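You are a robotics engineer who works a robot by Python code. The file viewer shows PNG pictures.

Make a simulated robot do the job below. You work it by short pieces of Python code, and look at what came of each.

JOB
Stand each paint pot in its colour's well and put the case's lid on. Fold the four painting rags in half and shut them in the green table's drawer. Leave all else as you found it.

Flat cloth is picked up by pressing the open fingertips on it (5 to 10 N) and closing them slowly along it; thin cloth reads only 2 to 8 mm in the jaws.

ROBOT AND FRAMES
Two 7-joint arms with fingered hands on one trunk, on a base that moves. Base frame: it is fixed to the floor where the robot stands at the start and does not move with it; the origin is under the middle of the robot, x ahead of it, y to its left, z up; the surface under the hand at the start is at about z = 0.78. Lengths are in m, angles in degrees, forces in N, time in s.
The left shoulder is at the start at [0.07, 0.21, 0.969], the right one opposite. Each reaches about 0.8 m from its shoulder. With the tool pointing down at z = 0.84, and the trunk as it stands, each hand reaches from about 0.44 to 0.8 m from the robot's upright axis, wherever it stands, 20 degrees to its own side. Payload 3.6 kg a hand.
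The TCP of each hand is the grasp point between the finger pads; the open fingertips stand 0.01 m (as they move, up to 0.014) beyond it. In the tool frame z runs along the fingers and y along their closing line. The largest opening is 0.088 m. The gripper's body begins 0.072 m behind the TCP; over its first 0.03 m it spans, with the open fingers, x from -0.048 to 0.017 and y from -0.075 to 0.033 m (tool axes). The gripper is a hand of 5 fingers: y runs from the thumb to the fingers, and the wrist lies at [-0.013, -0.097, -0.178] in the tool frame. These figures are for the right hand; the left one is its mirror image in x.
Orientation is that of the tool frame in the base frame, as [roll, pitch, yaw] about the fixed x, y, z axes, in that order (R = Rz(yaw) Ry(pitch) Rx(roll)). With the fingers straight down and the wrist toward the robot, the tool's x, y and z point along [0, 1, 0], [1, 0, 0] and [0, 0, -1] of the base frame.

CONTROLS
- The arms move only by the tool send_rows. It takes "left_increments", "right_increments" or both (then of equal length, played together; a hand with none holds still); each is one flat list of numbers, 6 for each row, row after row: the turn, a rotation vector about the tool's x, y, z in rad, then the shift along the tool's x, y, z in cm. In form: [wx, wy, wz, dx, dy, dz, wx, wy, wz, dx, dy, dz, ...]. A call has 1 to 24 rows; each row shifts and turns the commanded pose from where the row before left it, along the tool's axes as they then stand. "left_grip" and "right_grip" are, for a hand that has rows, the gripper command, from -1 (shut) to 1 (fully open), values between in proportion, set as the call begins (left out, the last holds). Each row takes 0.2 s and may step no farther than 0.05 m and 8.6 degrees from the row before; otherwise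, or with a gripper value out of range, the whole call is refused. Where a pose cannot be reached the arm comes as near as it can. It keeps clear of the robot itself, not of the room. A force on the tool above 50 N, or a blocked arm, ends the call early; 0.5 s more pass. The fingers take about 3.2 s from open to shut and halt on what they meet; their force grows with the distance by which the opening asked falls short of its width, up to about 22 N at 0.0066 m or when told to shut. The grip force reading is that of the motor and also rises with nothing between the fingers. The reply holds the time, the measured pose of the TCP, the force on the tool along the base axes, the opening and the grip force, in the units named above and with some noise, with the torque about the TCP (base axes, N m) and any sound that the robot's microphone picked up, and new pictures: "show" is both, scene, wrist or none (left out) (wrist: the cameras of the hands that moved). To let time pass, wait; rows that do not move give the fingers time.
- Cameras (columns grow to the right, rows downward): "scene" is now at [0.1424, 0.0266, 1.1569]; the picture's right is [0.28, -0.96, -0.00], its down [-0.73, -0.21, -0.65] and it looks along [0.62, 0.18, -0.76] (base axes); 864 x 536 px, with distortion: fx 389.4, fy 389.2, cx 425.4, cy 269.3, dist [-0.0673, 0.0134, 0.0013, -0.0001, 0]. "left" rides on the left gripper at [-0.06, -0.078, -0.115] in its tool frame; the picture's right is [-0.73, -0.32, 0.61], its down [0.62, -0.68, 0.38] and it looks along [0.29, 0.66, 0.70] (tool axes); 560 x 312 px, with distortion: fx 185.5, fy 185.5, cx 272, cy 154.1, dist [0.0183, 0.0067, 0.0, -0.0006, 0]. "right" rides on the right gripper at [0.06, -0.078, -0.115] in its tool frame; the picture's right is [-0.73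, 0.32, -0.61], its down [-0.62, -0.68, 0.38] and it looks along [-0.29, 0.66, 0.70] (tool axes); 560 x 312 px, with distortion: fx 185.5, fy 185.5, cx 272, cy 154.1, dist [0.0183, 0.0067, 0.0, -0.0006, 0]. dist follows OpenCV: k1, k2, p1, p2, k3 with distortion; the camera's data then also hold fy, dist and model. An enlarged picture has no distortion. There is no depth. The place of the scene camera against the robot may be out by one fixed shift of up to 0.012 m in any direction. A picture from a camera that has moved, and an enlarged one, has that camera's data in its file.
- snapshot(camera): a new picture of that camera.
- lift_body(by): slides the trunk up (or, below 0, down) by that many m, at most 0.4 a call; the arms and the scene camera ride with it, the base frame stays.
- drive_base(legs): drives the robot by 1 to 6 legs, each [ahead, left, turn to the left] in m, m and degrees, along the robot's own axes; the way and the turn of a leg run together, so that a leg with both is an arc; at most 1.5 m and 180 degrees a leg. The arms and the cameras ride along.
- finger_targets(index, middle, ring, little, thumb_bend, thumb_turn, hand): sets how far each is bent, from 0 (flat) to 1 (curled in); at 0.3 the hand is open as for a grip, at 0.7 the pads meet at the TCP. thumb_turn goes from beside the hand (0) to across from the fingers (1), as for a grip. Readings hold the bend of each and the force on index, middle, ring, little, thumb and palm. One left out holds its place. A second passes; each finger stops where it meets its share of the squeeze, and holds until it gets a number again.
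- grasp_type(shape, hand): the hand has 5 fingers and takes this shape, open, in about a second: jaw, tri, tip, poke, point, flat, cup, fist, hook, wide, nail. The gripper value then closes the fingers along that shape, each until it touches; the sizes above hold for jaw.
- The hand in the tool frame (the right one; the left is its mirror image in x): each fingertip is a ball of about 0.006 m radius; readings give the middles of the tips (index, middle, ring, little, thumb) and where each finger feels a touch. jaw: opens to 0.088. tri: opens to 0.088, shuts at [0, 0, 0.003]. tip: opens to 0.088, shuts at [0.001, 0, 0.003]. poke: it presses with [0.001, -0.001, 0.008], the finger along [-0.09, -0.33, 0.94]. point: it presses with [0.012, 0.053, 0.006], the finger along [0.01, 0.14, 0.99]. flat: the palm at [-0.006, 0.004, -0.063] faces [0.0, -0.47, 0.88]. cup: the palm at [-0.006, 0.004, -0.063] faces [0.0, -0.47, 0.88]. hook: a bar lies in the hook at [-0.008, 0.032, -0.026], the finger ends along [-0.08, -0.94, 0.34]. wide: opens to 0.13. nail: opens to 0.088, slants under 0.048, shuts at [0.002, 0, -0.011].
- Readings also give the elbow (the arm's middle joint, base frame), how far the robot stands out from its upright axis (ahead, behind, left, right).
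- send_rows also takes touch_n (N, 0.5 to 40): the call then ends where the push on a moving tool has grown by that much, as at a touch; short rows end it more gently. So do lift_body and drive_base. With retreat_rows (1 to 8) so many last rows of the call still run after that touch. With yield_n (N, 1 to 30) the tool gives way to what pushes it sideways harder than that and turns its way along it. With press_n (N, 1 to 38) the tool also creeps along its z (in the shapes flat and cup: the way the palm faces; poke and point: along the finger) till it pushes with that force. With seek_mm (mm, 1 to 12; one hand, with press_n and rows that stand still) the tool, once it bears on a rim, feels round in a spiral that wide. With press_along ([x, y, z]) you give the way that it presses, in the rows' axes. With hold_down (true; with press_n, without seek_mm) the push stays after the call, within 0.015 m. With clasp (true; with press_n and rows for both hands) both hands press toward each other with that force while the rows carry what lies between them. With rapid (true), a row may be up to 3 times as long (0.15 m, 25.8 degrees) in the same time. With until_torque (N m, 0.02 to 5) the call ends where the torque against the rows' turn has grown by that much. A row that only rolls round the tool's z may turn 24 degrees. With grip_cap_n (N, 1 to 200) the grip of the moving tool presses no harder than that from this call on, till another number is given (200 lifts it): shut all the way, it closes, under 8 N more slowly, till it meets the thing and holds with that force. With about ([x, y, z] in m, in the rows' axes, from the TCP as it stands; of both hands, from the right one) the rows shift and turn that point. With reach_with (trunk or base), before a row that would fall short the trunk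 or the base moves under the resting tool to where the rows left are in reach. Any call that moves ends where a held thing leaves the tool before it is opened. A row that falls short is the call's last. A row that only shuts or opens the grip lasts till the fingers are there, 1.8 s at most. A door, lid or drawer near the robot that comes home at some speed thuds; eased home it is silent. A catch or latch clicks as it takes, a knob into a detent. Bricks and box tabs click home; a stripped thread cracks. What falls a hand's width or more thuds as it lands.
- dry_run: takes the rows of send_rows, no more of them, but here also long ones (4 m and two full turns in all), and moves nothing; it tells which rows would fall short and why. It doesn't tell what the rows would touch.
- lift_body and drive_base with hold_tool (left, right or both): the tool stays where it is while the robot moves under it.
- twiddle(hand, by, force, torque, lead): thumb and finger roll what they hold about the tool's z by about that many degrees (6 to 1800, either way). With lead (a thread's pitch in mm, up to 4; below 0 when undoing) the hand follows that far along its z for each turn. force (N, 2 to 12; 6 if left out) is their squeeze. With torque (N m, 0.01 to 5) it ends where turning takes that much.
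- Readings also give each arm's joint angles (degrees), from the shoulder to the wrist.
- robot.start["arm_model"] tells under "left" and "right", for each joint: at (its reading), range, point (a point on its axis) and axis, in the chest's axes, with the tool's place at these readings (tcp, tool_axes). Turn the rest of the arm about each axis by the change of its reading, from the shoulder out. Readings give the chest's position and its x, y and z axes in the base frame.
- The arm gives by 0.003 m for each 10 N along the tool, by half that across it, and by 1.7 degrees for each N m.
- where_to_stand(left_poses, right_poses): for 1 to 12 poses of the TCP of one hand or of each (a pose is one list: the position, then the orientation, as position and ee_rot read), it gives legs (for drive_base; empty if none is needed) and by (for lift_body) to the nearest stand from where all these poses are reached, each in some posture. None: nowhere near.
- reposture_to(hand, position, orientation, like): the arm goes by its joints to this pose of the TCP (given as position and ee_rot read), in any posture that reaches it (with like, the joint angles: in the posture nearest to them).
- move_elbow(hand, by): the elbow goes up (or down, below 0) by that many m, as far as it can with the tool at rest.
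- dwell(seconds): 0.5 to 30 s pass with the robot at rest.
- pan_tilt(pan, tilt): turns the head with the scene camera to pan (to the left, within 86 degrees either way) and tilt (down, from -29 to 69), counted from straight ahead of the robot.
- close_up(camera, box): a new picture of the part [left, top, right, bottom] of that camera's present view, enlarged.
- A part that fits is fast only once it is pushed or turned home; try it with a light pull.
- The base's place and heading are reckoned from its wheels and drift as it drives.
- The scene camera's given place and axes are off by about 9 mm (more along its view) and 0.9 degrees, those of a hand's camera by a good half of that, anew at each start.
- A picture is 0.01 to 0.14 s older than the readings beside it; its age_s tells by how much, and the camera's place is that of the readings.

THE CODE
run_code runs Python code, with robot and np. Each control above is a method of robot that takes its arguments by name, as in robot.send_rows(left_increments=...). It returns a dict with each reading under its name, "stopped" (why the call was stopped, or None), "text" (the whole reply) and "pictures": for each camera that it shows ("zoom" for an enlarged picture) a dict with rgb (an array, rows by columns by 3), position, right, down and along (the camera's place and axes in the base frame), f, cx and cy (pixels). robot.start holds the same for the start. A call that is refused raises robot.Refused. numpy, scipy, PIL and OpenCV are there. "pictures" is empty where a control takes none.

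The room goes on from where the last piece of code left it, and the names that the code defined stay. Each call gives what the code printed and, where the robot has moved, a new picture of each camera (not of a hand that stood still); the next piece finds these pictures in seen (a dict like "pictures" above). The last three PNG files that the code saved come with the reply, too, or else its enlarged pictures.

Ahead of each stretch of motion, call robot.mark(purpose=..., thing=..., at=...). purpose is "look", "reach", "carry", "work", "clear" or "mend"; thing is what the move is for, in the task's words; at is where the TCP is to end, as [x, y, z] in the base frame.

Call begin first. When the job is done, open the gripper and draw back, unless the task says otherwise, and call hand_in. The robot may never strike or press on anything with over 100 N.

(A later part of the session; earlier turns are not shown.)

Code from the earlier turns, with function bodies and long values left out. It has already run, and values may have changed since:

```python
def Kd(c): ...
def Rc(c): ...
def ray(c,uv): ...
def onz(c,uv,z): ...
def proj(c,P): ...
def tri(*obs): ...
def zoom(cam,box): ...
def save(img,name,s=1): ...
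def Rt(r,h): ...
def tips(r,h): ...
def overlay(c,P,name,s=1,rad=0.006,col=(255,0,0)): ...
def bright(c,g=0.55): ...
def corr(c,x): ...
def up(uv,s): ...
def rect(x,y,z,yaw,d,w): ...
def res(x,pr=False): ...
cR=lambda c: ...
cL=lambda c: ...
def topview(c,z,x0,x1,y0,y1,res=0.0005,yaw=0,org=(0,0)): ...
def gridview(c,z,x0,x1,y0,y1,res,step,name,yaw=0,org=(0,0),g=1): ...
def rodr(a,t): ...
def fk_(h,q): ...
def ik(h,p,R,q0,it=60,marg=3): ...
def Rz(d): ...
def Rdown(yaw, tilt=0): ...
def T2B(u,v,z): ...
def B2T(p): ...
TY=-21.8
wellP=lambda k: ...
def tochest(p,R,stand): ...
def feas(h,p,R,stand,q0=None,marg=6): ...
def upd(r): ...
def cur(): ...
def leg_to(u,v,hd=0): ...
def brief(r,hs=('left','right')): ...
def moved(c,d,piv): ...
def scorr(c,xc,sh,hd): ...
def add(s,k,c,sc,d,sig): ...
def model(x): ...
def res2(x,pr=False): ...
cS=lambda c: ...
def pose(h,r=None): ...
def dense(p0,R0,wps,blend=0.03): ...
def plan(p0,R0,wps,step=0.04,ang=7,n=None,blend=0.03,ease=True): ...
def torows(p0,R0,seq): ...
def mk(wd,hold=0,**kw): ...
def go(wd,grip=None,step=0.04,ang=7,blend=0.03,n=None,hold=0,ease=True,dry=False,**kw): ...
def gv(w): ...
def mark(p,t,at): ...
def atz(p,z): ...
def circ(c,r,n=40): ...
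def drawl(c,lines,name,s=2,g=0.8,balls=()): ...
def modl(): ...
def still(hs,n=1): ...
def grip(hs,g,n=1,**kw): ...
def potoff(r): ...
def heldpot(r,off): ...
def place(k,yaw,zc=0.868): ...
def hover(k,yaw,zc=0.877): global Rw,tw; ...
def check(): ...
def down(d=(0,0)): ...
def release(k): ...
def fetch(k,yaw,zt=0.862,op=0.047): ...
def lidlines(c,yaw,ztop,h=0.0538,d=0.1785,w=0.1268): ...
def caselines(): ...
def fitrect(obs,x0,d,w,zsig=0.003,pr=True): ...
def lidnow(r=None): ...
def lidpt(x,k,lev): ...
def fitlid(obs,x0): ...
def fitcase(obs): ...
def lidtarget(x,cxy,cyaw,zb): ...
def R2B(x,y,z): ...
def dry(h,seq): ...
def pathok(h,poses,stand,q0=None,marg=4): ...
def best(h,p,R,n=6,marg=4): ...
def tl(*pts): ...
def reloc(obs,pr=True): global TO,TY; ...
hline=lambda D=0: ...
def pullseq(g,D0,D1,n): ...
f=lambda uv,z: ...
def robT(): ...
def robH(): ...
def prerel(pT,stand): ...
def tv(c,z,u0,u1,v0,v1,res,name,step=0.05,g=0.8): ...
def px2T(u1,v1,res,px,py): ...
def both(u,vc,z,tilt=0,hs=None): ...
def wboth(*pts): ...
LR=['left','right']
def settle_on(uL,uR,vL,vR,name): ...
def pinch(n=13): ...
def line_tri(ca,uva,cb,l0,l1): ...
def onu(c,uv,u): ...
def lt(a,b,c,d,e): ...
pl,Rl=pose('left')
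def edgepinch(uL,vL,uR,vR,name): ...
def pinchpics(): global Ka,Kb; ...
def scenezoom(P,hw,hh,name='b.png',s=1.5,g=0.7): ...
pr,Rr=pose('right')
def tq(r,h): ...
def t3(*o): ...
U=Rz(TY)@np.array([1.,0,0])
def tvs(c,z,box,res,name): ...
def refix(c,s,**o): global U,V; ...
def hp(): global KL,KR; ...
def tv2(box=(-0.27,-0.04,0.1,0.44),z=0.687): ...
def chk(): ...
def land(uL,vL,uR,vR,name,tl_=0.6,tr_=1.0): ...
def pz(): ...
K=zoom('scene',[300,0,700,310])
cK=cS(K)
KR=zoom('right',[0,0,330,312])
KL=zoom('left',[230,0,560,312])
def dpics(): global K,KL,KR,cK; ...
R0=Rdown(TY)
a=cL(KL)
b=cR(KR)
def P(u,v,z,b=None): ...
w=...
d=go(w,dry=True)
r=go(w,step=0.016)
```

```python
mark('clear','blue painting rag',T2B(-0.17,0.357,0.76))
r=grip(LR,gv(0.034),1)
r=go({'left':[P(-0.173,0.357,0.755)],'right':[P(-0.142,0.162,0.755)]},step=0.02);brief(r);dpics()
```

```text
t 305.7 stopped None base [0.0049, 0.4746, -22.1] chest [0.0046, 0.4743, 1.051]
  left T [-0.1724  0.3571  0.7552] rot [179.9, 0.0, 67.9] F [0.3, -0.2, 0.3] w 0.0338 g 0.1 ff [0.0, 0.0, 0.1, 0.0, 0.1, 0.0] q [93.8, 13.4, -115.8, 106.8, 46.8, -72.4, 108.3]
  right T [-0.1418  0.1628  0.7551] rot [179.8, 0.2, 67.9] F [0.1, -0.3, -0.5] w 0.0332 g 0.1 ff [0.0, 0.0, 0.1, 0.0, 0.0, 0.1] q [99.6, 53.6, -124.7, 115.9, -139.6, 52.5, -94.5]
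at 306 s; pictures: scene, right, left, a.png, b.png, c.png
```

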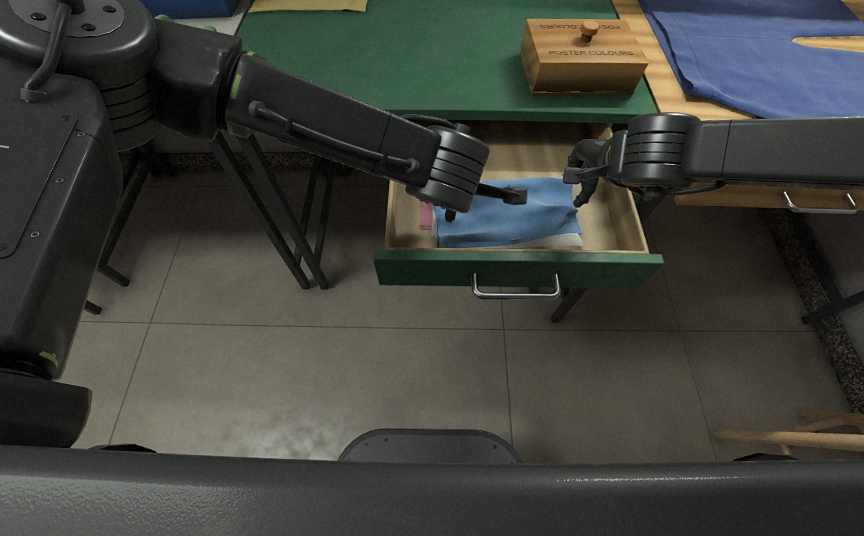

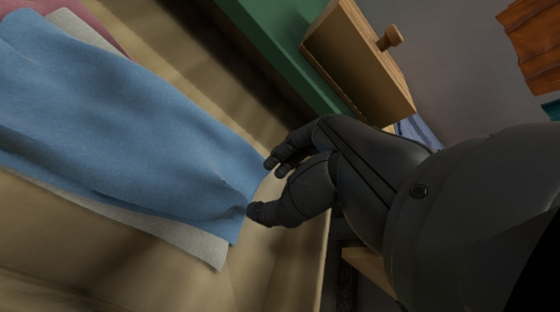

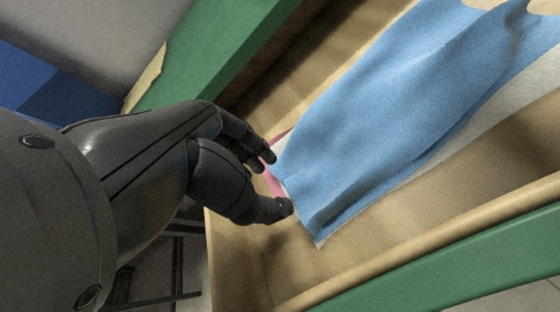

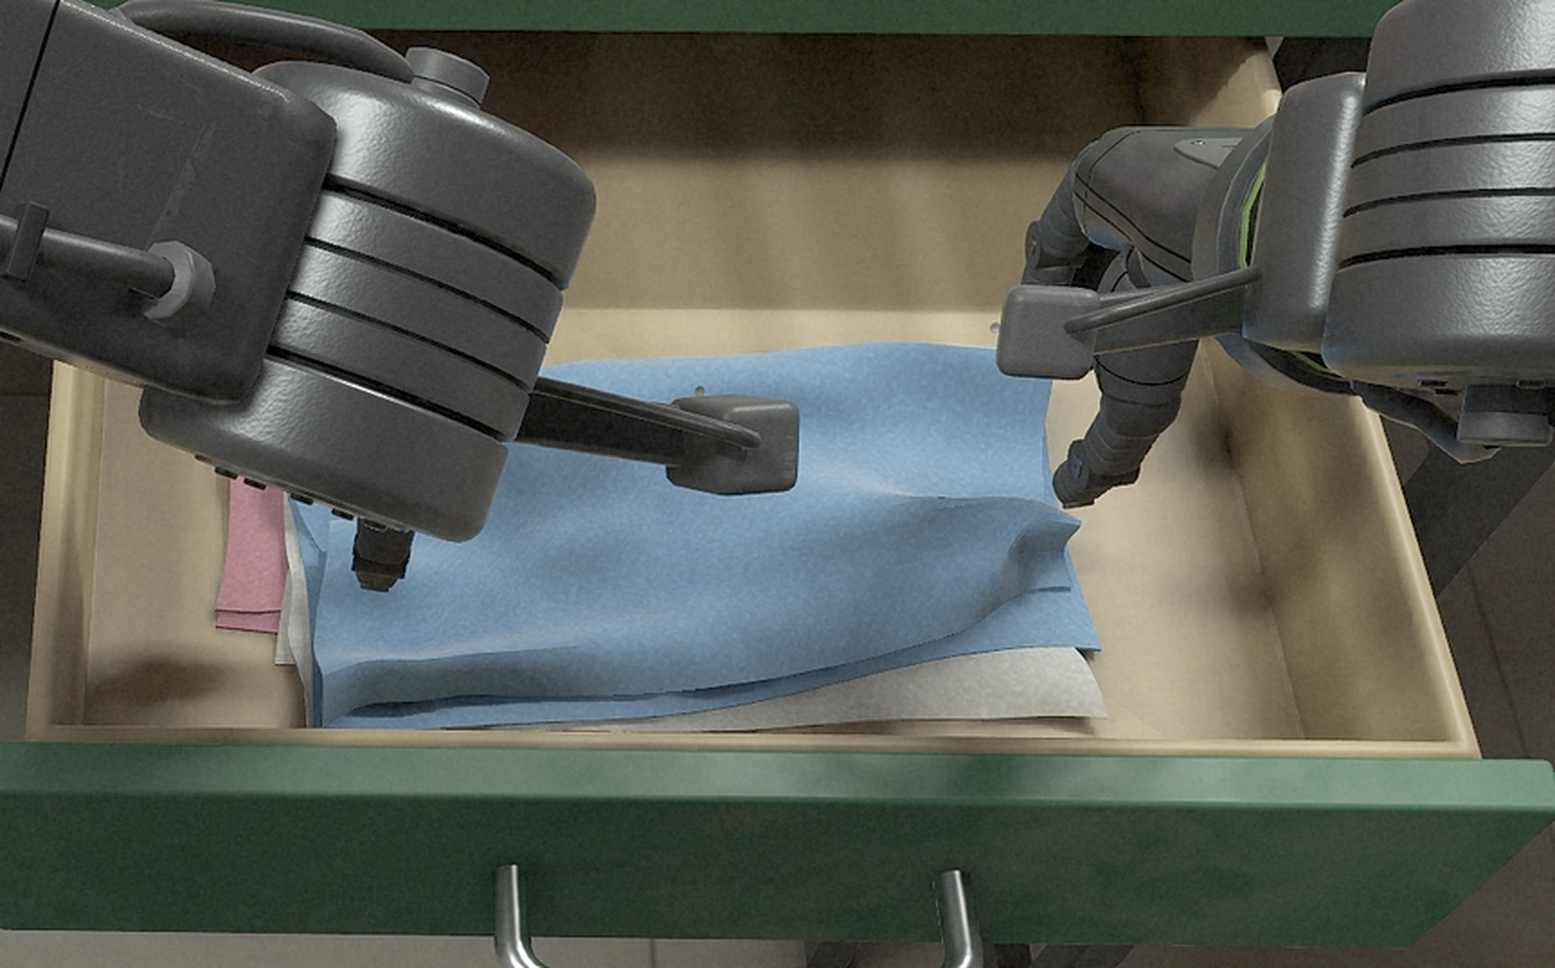

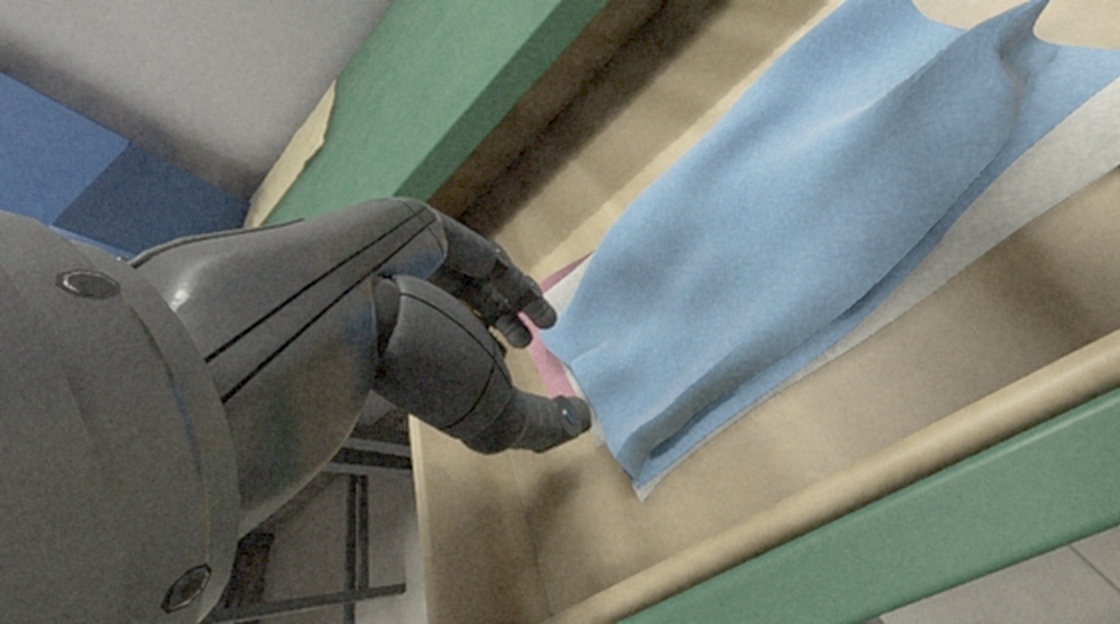

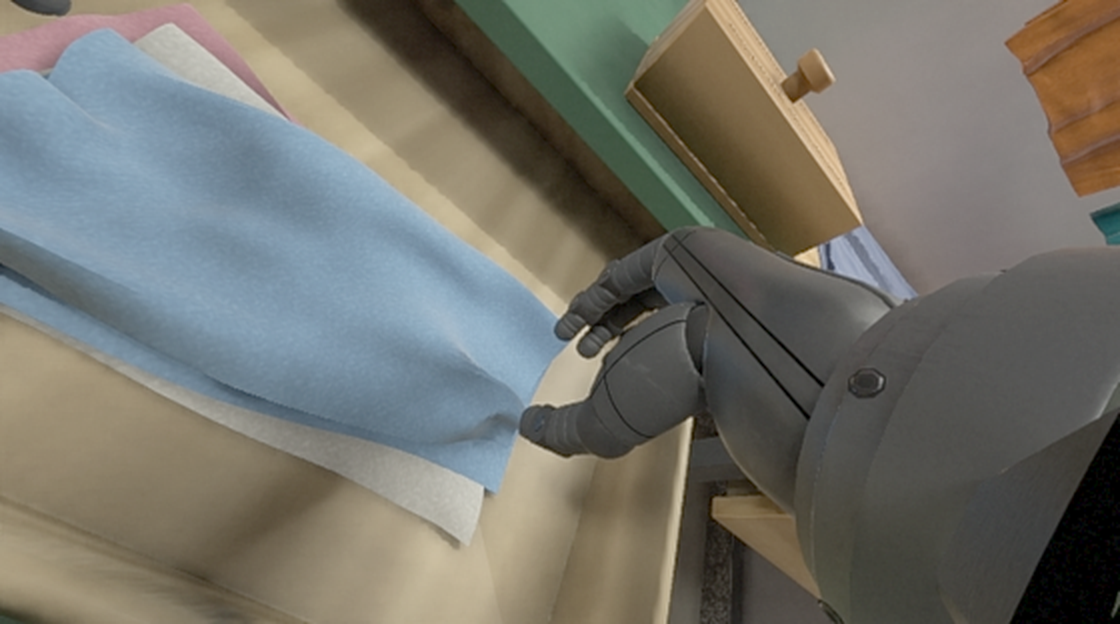

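```python
a=cL(KL);b=cR(KR)
print('blue bottom R');t3((cK,(1102,650)),(b,(498,493)))
print('blue top R');t3((cK,(1070,590)),(b,(508,446)))
print('ridge');t3((cK,(1082,523)),(a,(1046,-3)))
print('white top L',B2T(onz(a,up((640,501),2),0.682)),'blue L',B2T(onz(a,up((637,487),2),0.686)))
print('white bottom L',B2T(onz(cK,up((276,664),1.8),0.682)))
K2=zoom('left',[270,170,380,270]);save(bright(K2,0.7)['rgb'],'b.png',2)
K3=zoom('scene',[410,205,480,255]);save(bright(K3,0.7)['rgb'],'a.png',1.5)
```

```text
blue bottom R
[-0.1725  0.1296  0.6775] [0.0002, 0.0002]
blue top R
[-0.1471  0.1338  0.6729] [0.0, 0.0]
ridge
[-0.1441  0.1403  0.7042] [0.0003, 0.0003]
white top L [-0.2144  0.3759  0.682 ] blue L [-0.2096  0.3726  0.686 ]
white bottom L [-0.1844  0.3839  0.682 ]
at 306 s; pictures: b.png, a.png
```

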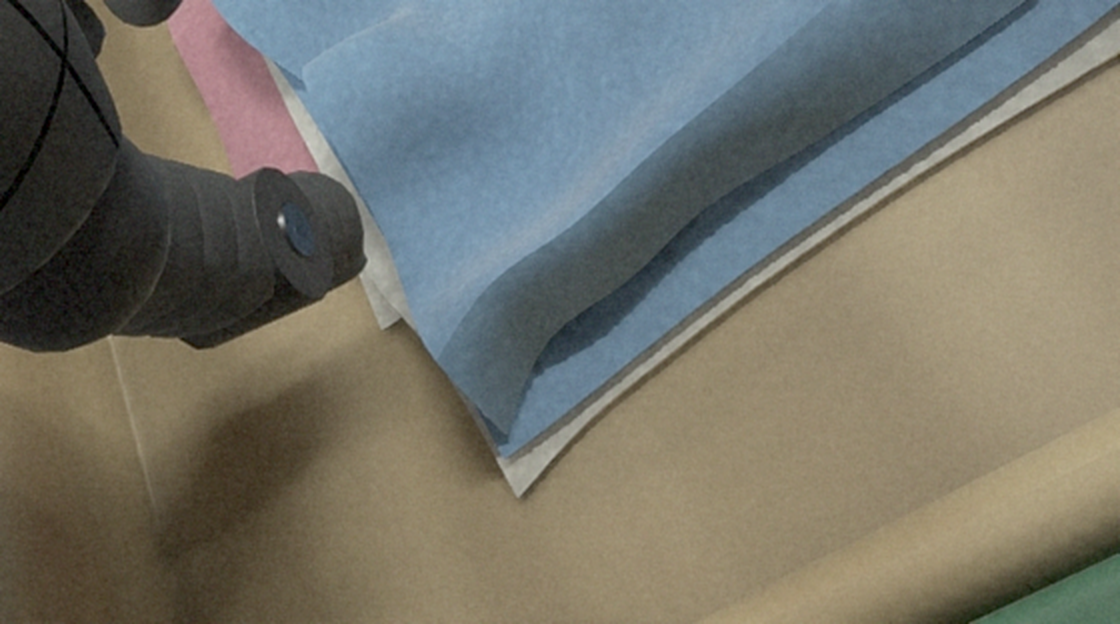

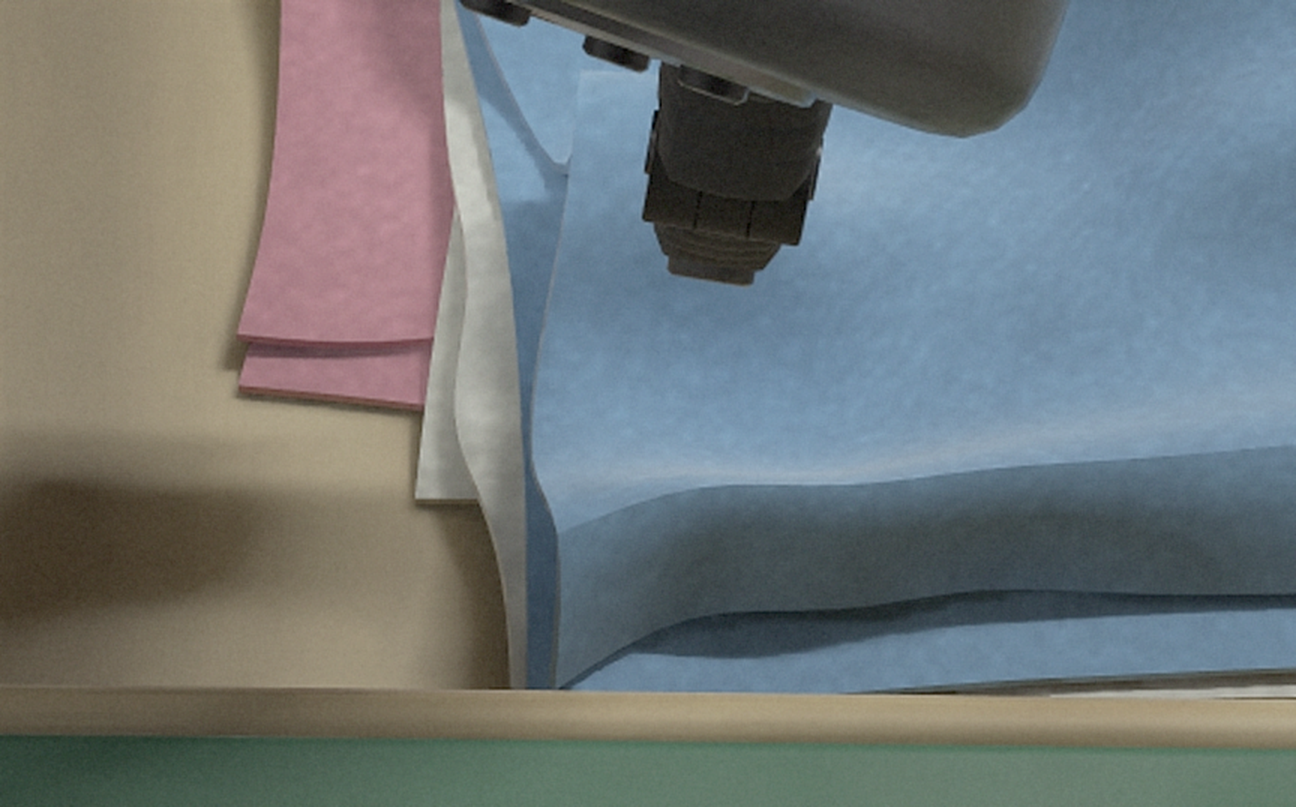

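```python
c2=cL(K2)
print('white bottom L',B2T(onz(c2,up((384,329),2),0.681)),'top L',B2T(onz(c2,up((520,498),2),0.681)))
Rr=robot.snapshot(camera='right')['pictures']['right'];Ll=robot.snapshot(camera='left')['pictures']['left']
K4=zoom('right',[0,0,200,110]);save(bright(K4,0.6)['rgb'],'a.png',2)
tv(cR(Rr),0.694,-0.24,-0.04,0.1,0.44,0.0003,'b.png');tv(cL(Ll),0.694,-0.24,-0.04,0.1,0.44,0.0003,'c.png')
```

```text
white bottom L [-0.1823  0.3852  0.681 ] top L [-0.2151  0.3755  0.681 ]
at 306 s; pictures: a.png, b.png, c.png
```

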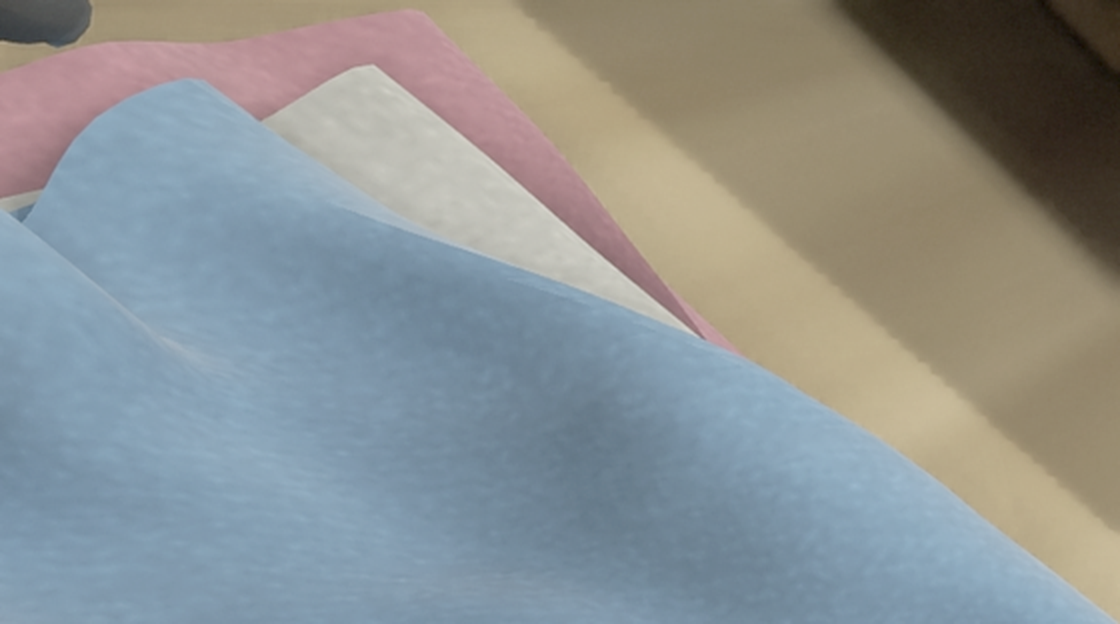

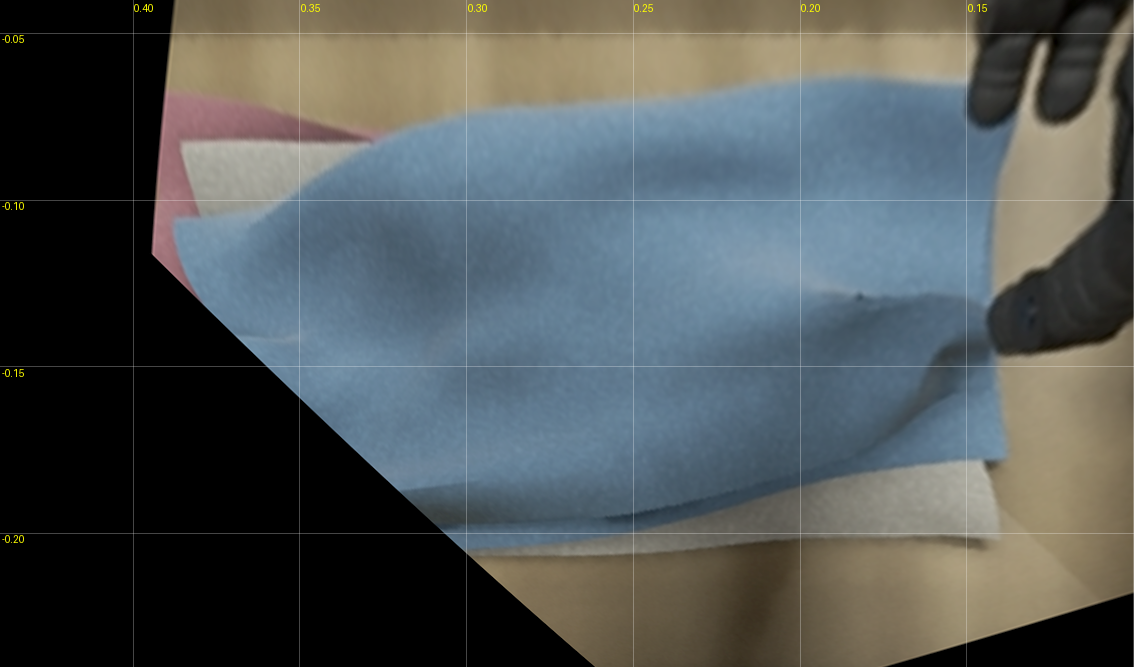

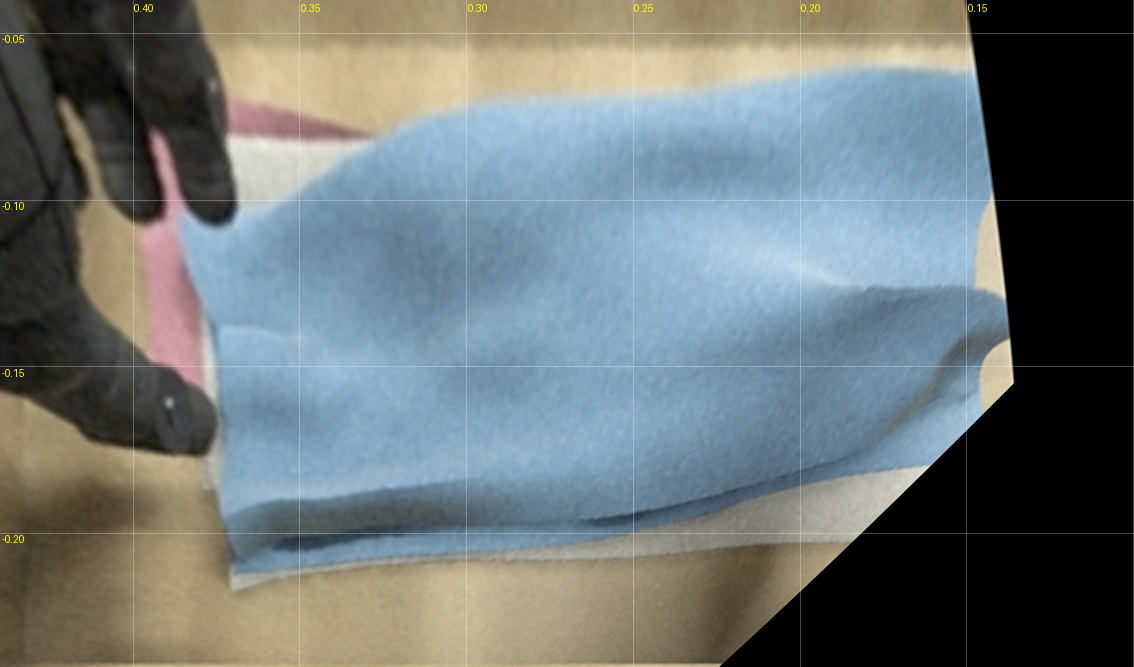

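```python
def TH(h,u,v,z,tilt,b=None):
    R=Rdown(TY,tilt);t=np.array(cur()[h+'_fingertips'])[4];return (T2B(u,v,z)-R@t,R)+((b,) if b is not None else ())
def thumb(h): return B2T(tips(cur(),h)[4])
mark('mend','white painting rag',T2B(-0.15,0.385,0.70))
r=go({'left':[(T2B(-0.152,0.385,0.735),Rdown(TY,3))],'right':[(T2B(-0.122,0.157,0.735),Rdown(TY,7))]},grip=gv(0.056),n=4)
r=upd(robot.finger_targets(index=0.0,middle=0.0,ring=0.0,little=0.0,hand='left'));brief(r);print(r['left_fingertips'],r['right_fingertips'])
print(thumb('left'),thumb('right'),[B2T(p) for p in tips(r,'left')])
dpics()
```

```text
t 308.4 stopped None base [0.0049, 0.4746, -22.1] chest [0.0047, 0.4743, 1.051]
  left T [-0.1522  0.3849  0.7347] rot [177.5, -0.2, 67.4] F [0.2, -0.5, 0.4] w 0.0966 g 0.0 ff [0.0, 0.0, 0.0, 0.0, 0.0, 0.1] q [91.7, 17.1, -118.5, 105.8, 40.3, -69.0, 107.8]
  right T [-0.1225  0.157   0.7353] rot [173.2, 0.0, 67.6] F [-0.3, 0.5, 0.3] w 0.0563 g 0.2 ff [0.0, 0.0, 0.0, 0.0, 0.1, 0.0] q [93.4, 53.6, -123.3, 113.1, -153.3, 50.8, -87.2]
[[-0.0091, 0.0754, -0.0137], [0.0091, 0.0777, -0.0073], [0.027, 0.0756, -0.0161], [0.043, 0.0583, -0.0241], [0.0001, -0.0348, 0.002]] [[0.0046, 0.0342, 0.0038], [-0.0096, 0.0338, 0.0033], [-0.0244, 0.0356, 0.0012], [-0.0345, 0.0346, -0.0103], [-0.0003, -0.0356, 0.003]]
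[-0.1869  0.3852  0.7312] [-0.1575  0.1568  0.7281] [array([-0.0775,  0.3753,  0.7516]), array([-0.0749,  0.3935,  0.7454]), array([-0.0772,  0.4114,  0.7542]), array([-0.0948,  0.4274,  0.7615]), array([-0.1869,  0.3852,  0.7312])]
at 308 s; pictures: scene, right, left, a.png, b.png, c.png
```

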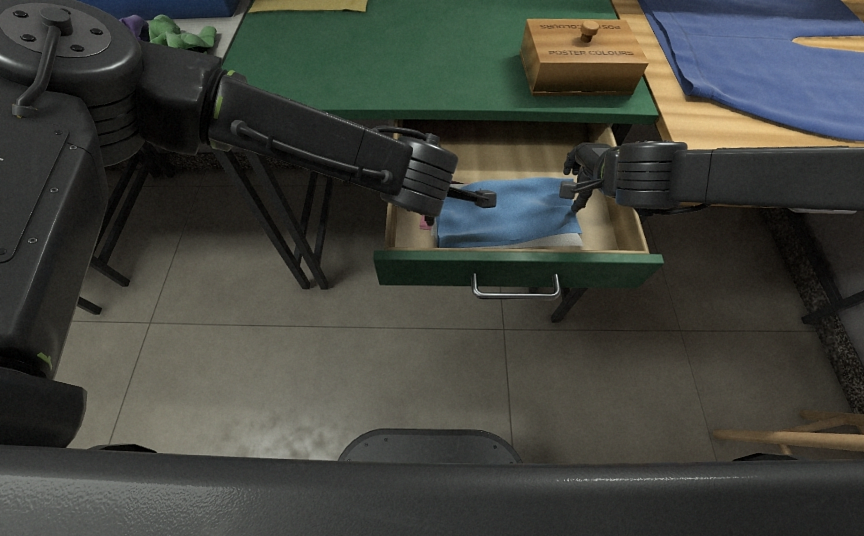

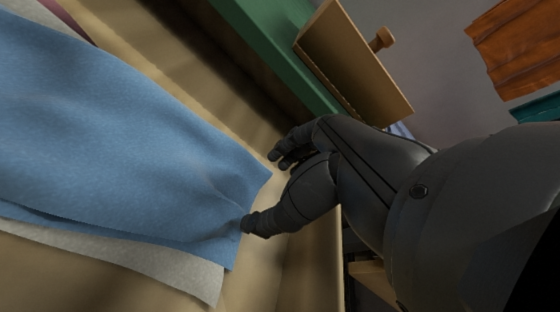

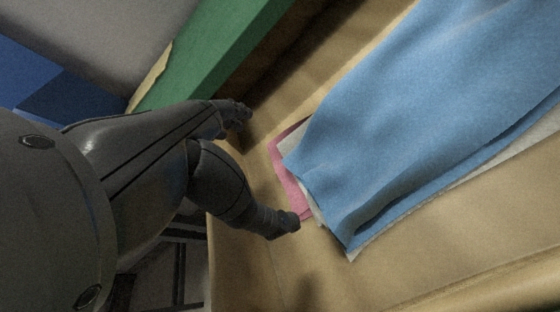

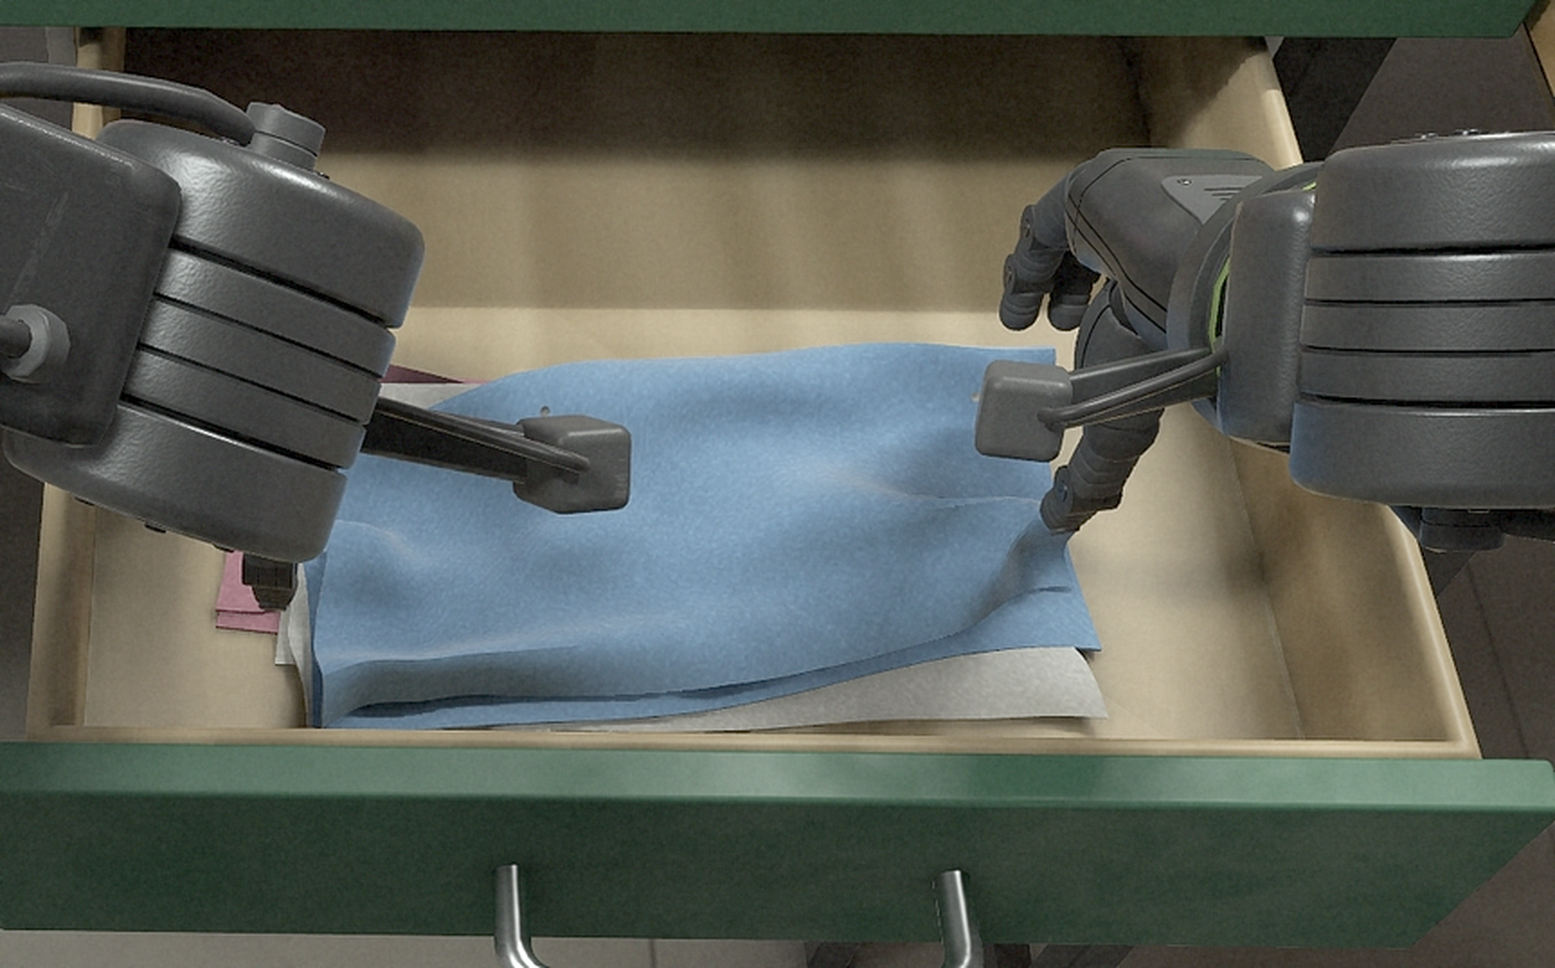

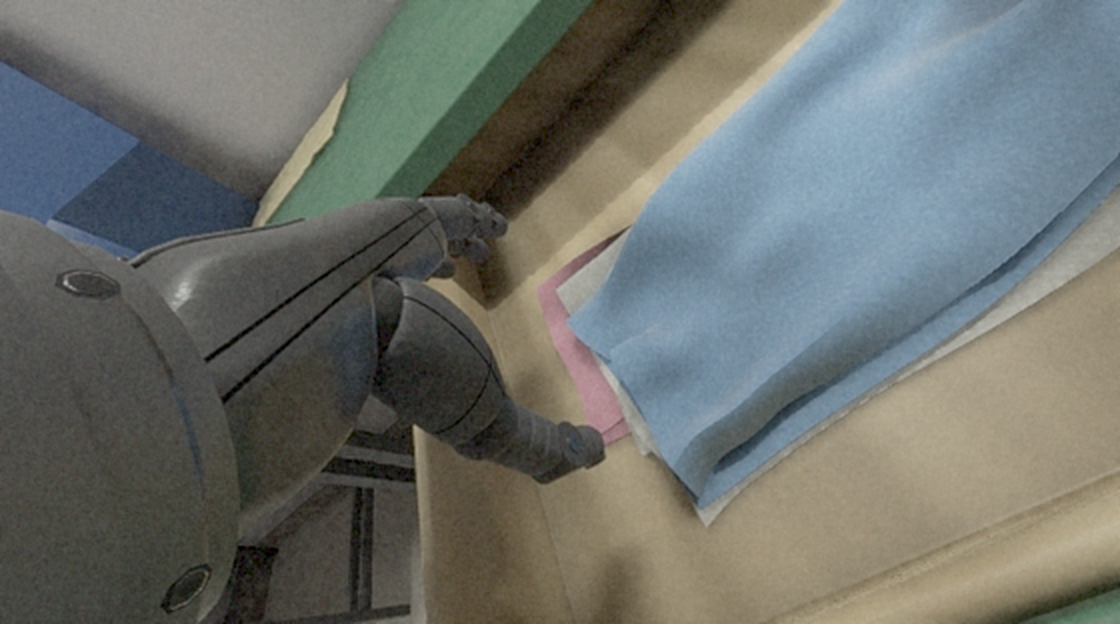

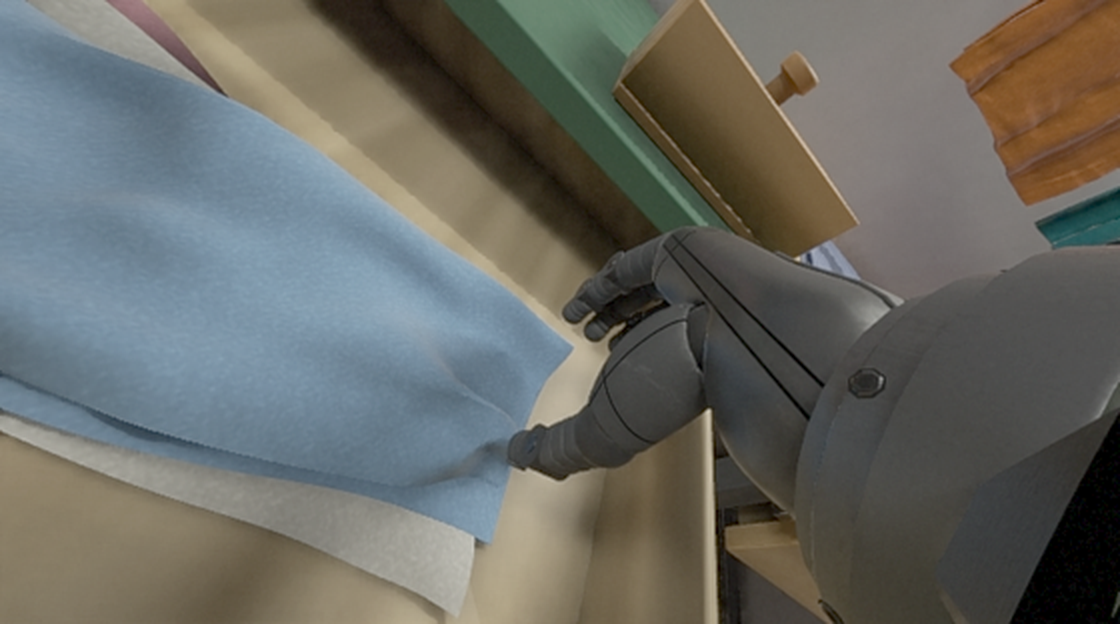

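```python
a2=cL(KL);b2=cR(KR)
P_,e=tri((c2,up((384,329),2)),(a2,up((641,456),2)));print(B2T(P_),e,B2T(onz(a2,up((641,456),2),0.681)))
P_,e=tri((a2,up((641,456),2)),(cK,up((276,664),1.8)));print(B2T(P_),e)
print('pink',B2T(onz(a2,up((606,446),2),0.681)),B2T(onz(a2,up((631,434),2),0.681)))
print('thumb in scene',proj(cK,tips(cur(),'left')[4])*1.8,proj(cK,tips(cur(),'right')[4])*1.8,proj(a2,tips(cur(),'left')[4])*2,proj(b2,tips(cur(),'right')[4])*2)
P_,e=tri((b,up((498,493),2)),(b2,up((490,545),2)));print('blue bottom R',B2T(P_),e)
K5=zoom('right',[190,170,300,290]);save(bright(K5,0.6)['rgb'],'c.png',2)
for z in (0.686,0.69,0.695): print(B2T(onz(b2,up((490,545),2),z)),B2T(onz(b2,up((503,477),2),z)),B2T(onz(b2,up((415,487),2),z)))
```

```text
[-0.1782  0.3898  0.671 ] [0.0002, 0.0002] [-0.1816  0.3861  0.681 ]
[-0.1831  0.3847  0.6821] [0.0014, 0.0014]
pink [-0.1694  0.3994  0.681 ] [-0.1712  0.3857  0.681 ]
thumb in scene [[272.5184 576.3546]] [[1061.3186  508.4335]] [[581.4286 446.5858]] [[521.1542 453.5921]]
blue bottom R [-0.1716  0.127   0.6726] [0.0004, 0.0004]
[-0.1757  0.134   0.686 ] [-0.1494  0.1399  0.686 ] [-0.171   0.1739  0.686 ]
[-0.1768  0.1361  0.69  ] [-0.1512  0.1419  0.69  ] [-0.1722  0.175   0.69  ]
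[-0.1782  0.1387  0.695 ] [-0.1534  0.1443  0.695 ] [-0.1738  0.1764  0.695 ]
at 308 s; pictures: c.png
```

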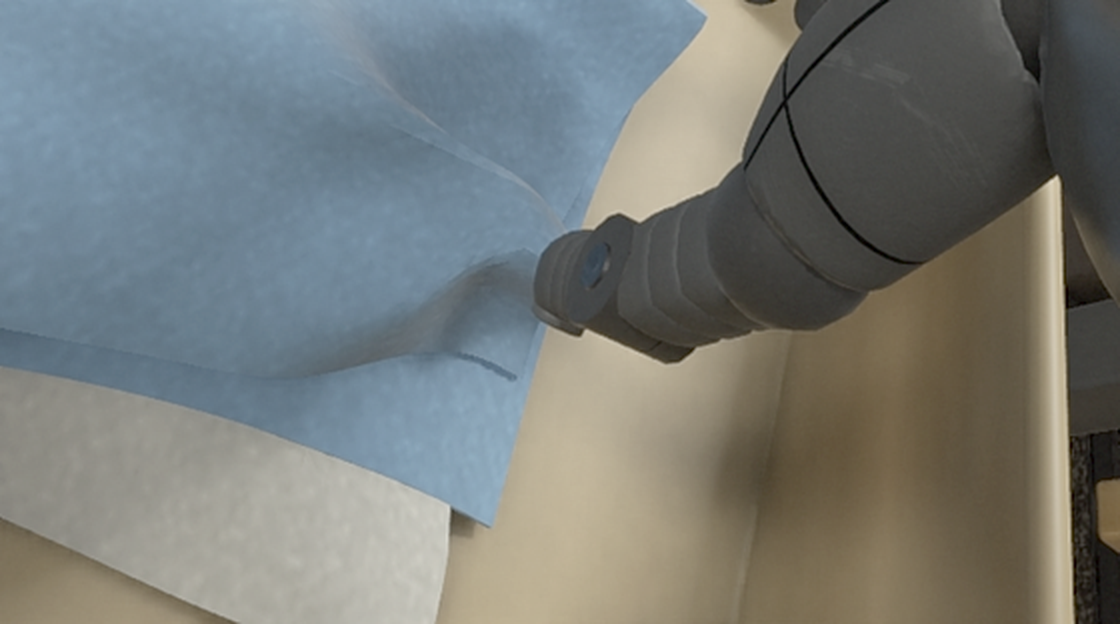

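```python
def TH(h,u,v,z,tilt,b=None,yaw=0):
    R=Rdown(TY+yaw,tilt);t=np.array(cur()[h+'_fingertips'])[4];return (T2B(u,v,z)-R@t,R)+((b,) if b is not None else ())
w={'left':[TH('left',-0.187,0.391,0.71,5,0.005,-8),TH('left',-0.186,0.391,0.691,5,0.002,-8),TH('left',-0.179,0.382,0.69,5,None,-8)],
   'right':[TH('right',-0.163,0.148,0.715,7,0.005),TH('right',-0.162,0.148,0.701,7,0.002),TH('right',-0.148,0.148,0.699,7)]}
d=go(w,dry=True);print(d[:100]);assert d.startswith('every')
r=go(w,step=0.008,touch_n=4);brief(r);print(thumb('left'),thumb('right'))
def tz():
    Ka=zoom('right',[190,170,300,290]);Kb=zoom('left',[250,170,370,290]);save(bright(Ka,0.6)['rgb'],'c.png',1.6);save(bright(Kb,0.6)['rgb'],'b.png',1.6)
    global K,cK
    K=zoom('scene',[405,160,605,270]);cK=cS(K);save(bright(K,0.7)['rgb'],'a.png',1.8);return Ka,Kb
Ka,Kb=tz()
```

```text
every row is in reach
left fingertips at the last pose, as now bent (base frame): [[0.538, 0.235, 0.
t 311.1 stopped None base [0.0048, 0.4746, -22.1] chest [0.0045, 0.4745, 1.0509]
  left T [-0.1444  0.3773  0.6952] rot [175.0, -0.1, 59.8] F [-0.1, 0.5, 1.3] w 0.1042 g 0.3 ff [0.0, 0.0, 0.1, 0.0, 0.3, 0.0] q [87.5, 16.0, -122.3, 101.3, 30.9, -61.4, 106.6]
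  right T [-0.1136  0.1478  0.7063] rot [173.2, 0.0, 67.6] F [-0.6, -0.1, 0.0] w 0.0563 g 0.0 ff [0.0, 0.0, 0.0, 0.1, 0.0, 0.1] q [87.0, 53.1, -120.4, 107.8, -156.6, 47.8, -87.6]
[-0.18    0.382   0.6896] [-0.1486  0.1475  0.6991]
at 311 s; pictures: scene, right, left, c.png, b.png, a.png
```

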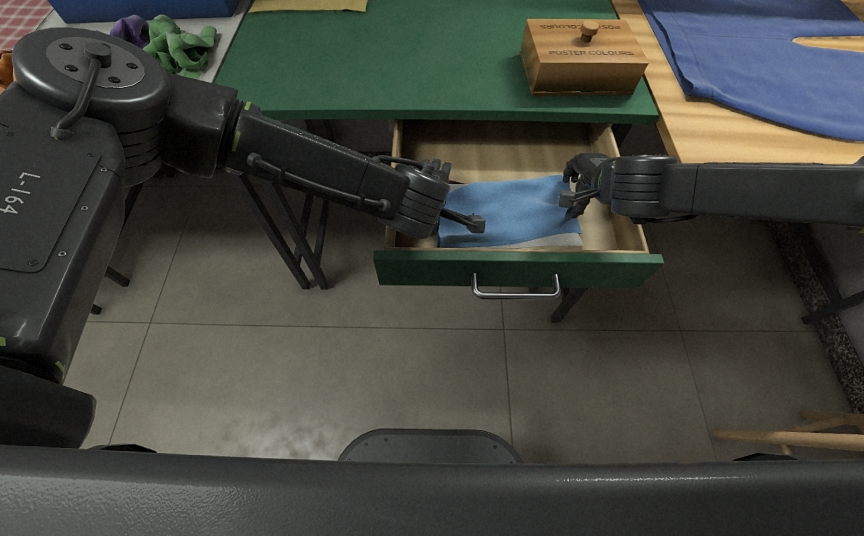

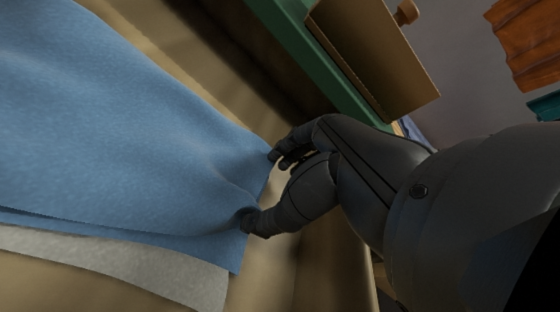

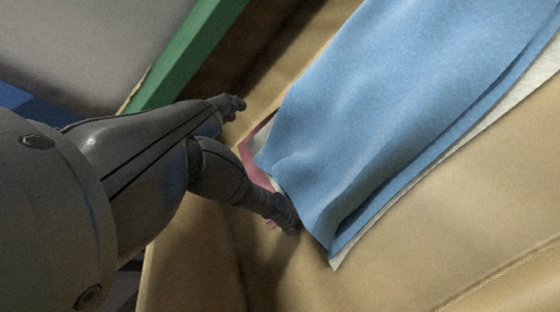

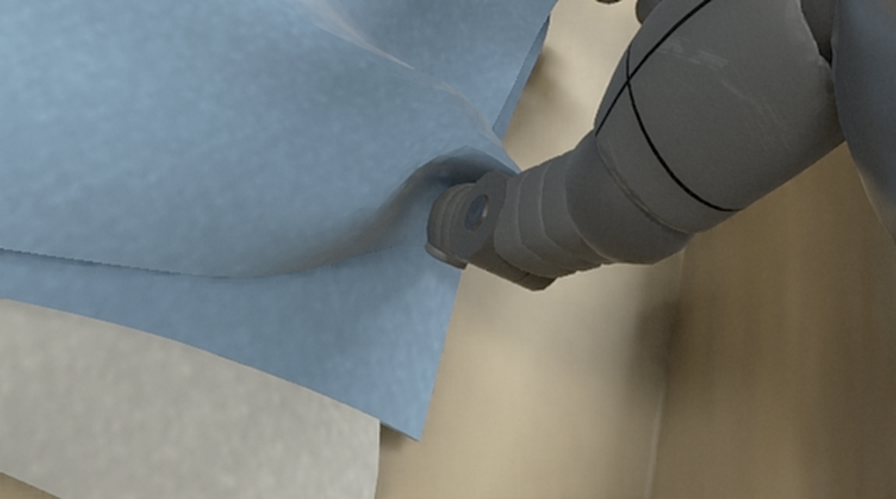

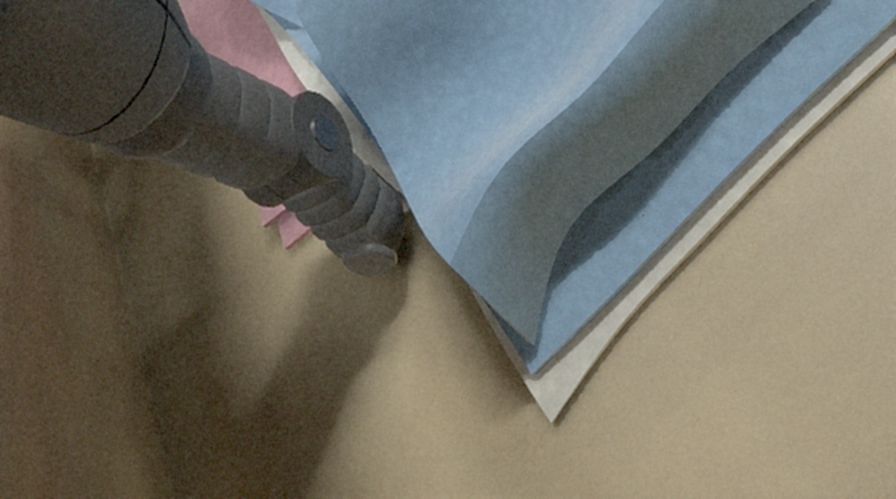

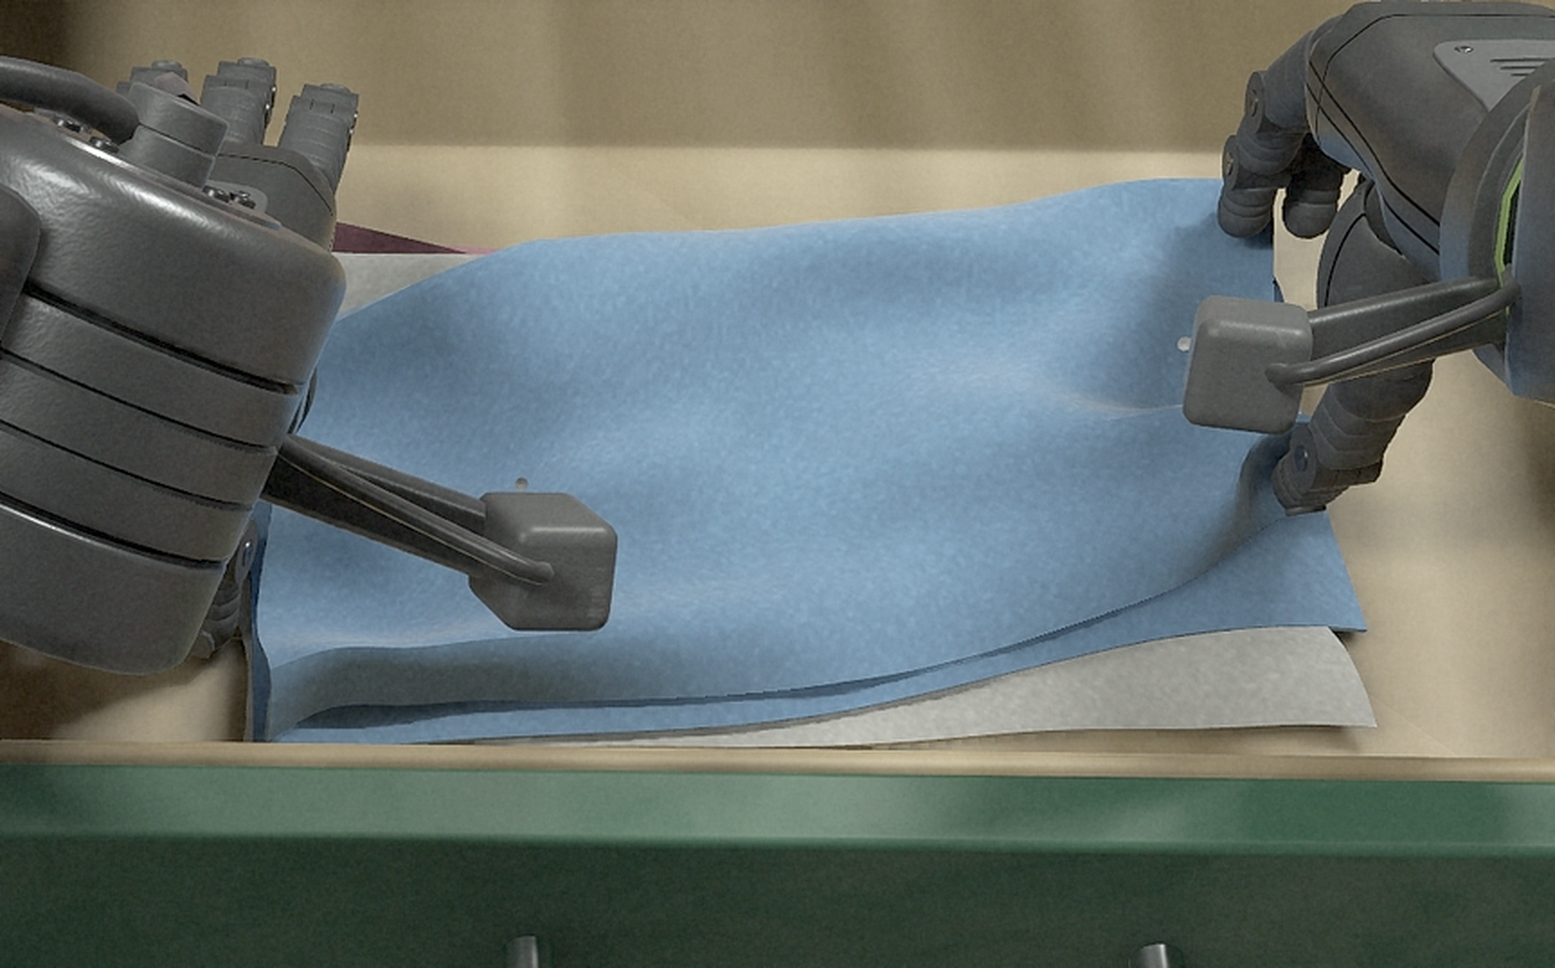

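```python
print(proj(cL(Kb),T2B(-0.182,0.3855,0.681))*1.6,proj(cL(Kb),tips(cur(),'left')[4])*1.6,cur()['left_touch'],cur()['left_fingertips'])
pl,_=pose('left');pr,_=pose('right');RL_=pose('left')[1];RR_=pose('right')[1]
w={'left':[(pl+[0,0,-0.002],RL_,0.0005),(pl-0.012*U+[0,0,-0.002],RL_)],'right':[(pr+[0,0,-0.004],RR_,0.0005),(pr-0.011*U+[0,0,-0.004],RR_)]}
r=go(w,step=0.004,ease=False);brief(r);print(thumb('left'),thumb('right'))
Ka,Kb=tz()
```

```text
Traceback (most recent call last):
  File "code144", line 1, in <module>
    print(proj(cL(Kb),T2B(-0.182,0.3855,0.681))*1.6,proj(cL(Kb),tips(cur(),'left')[4])*1.6,cur()['left_touch'],cur()['left_fingertips'])
                                                                                           ~~~~~^^^^^^^^^^^^^^
KeyError: 'left_touch'
at 311 s; pictures: none, as the robot has not moved
```

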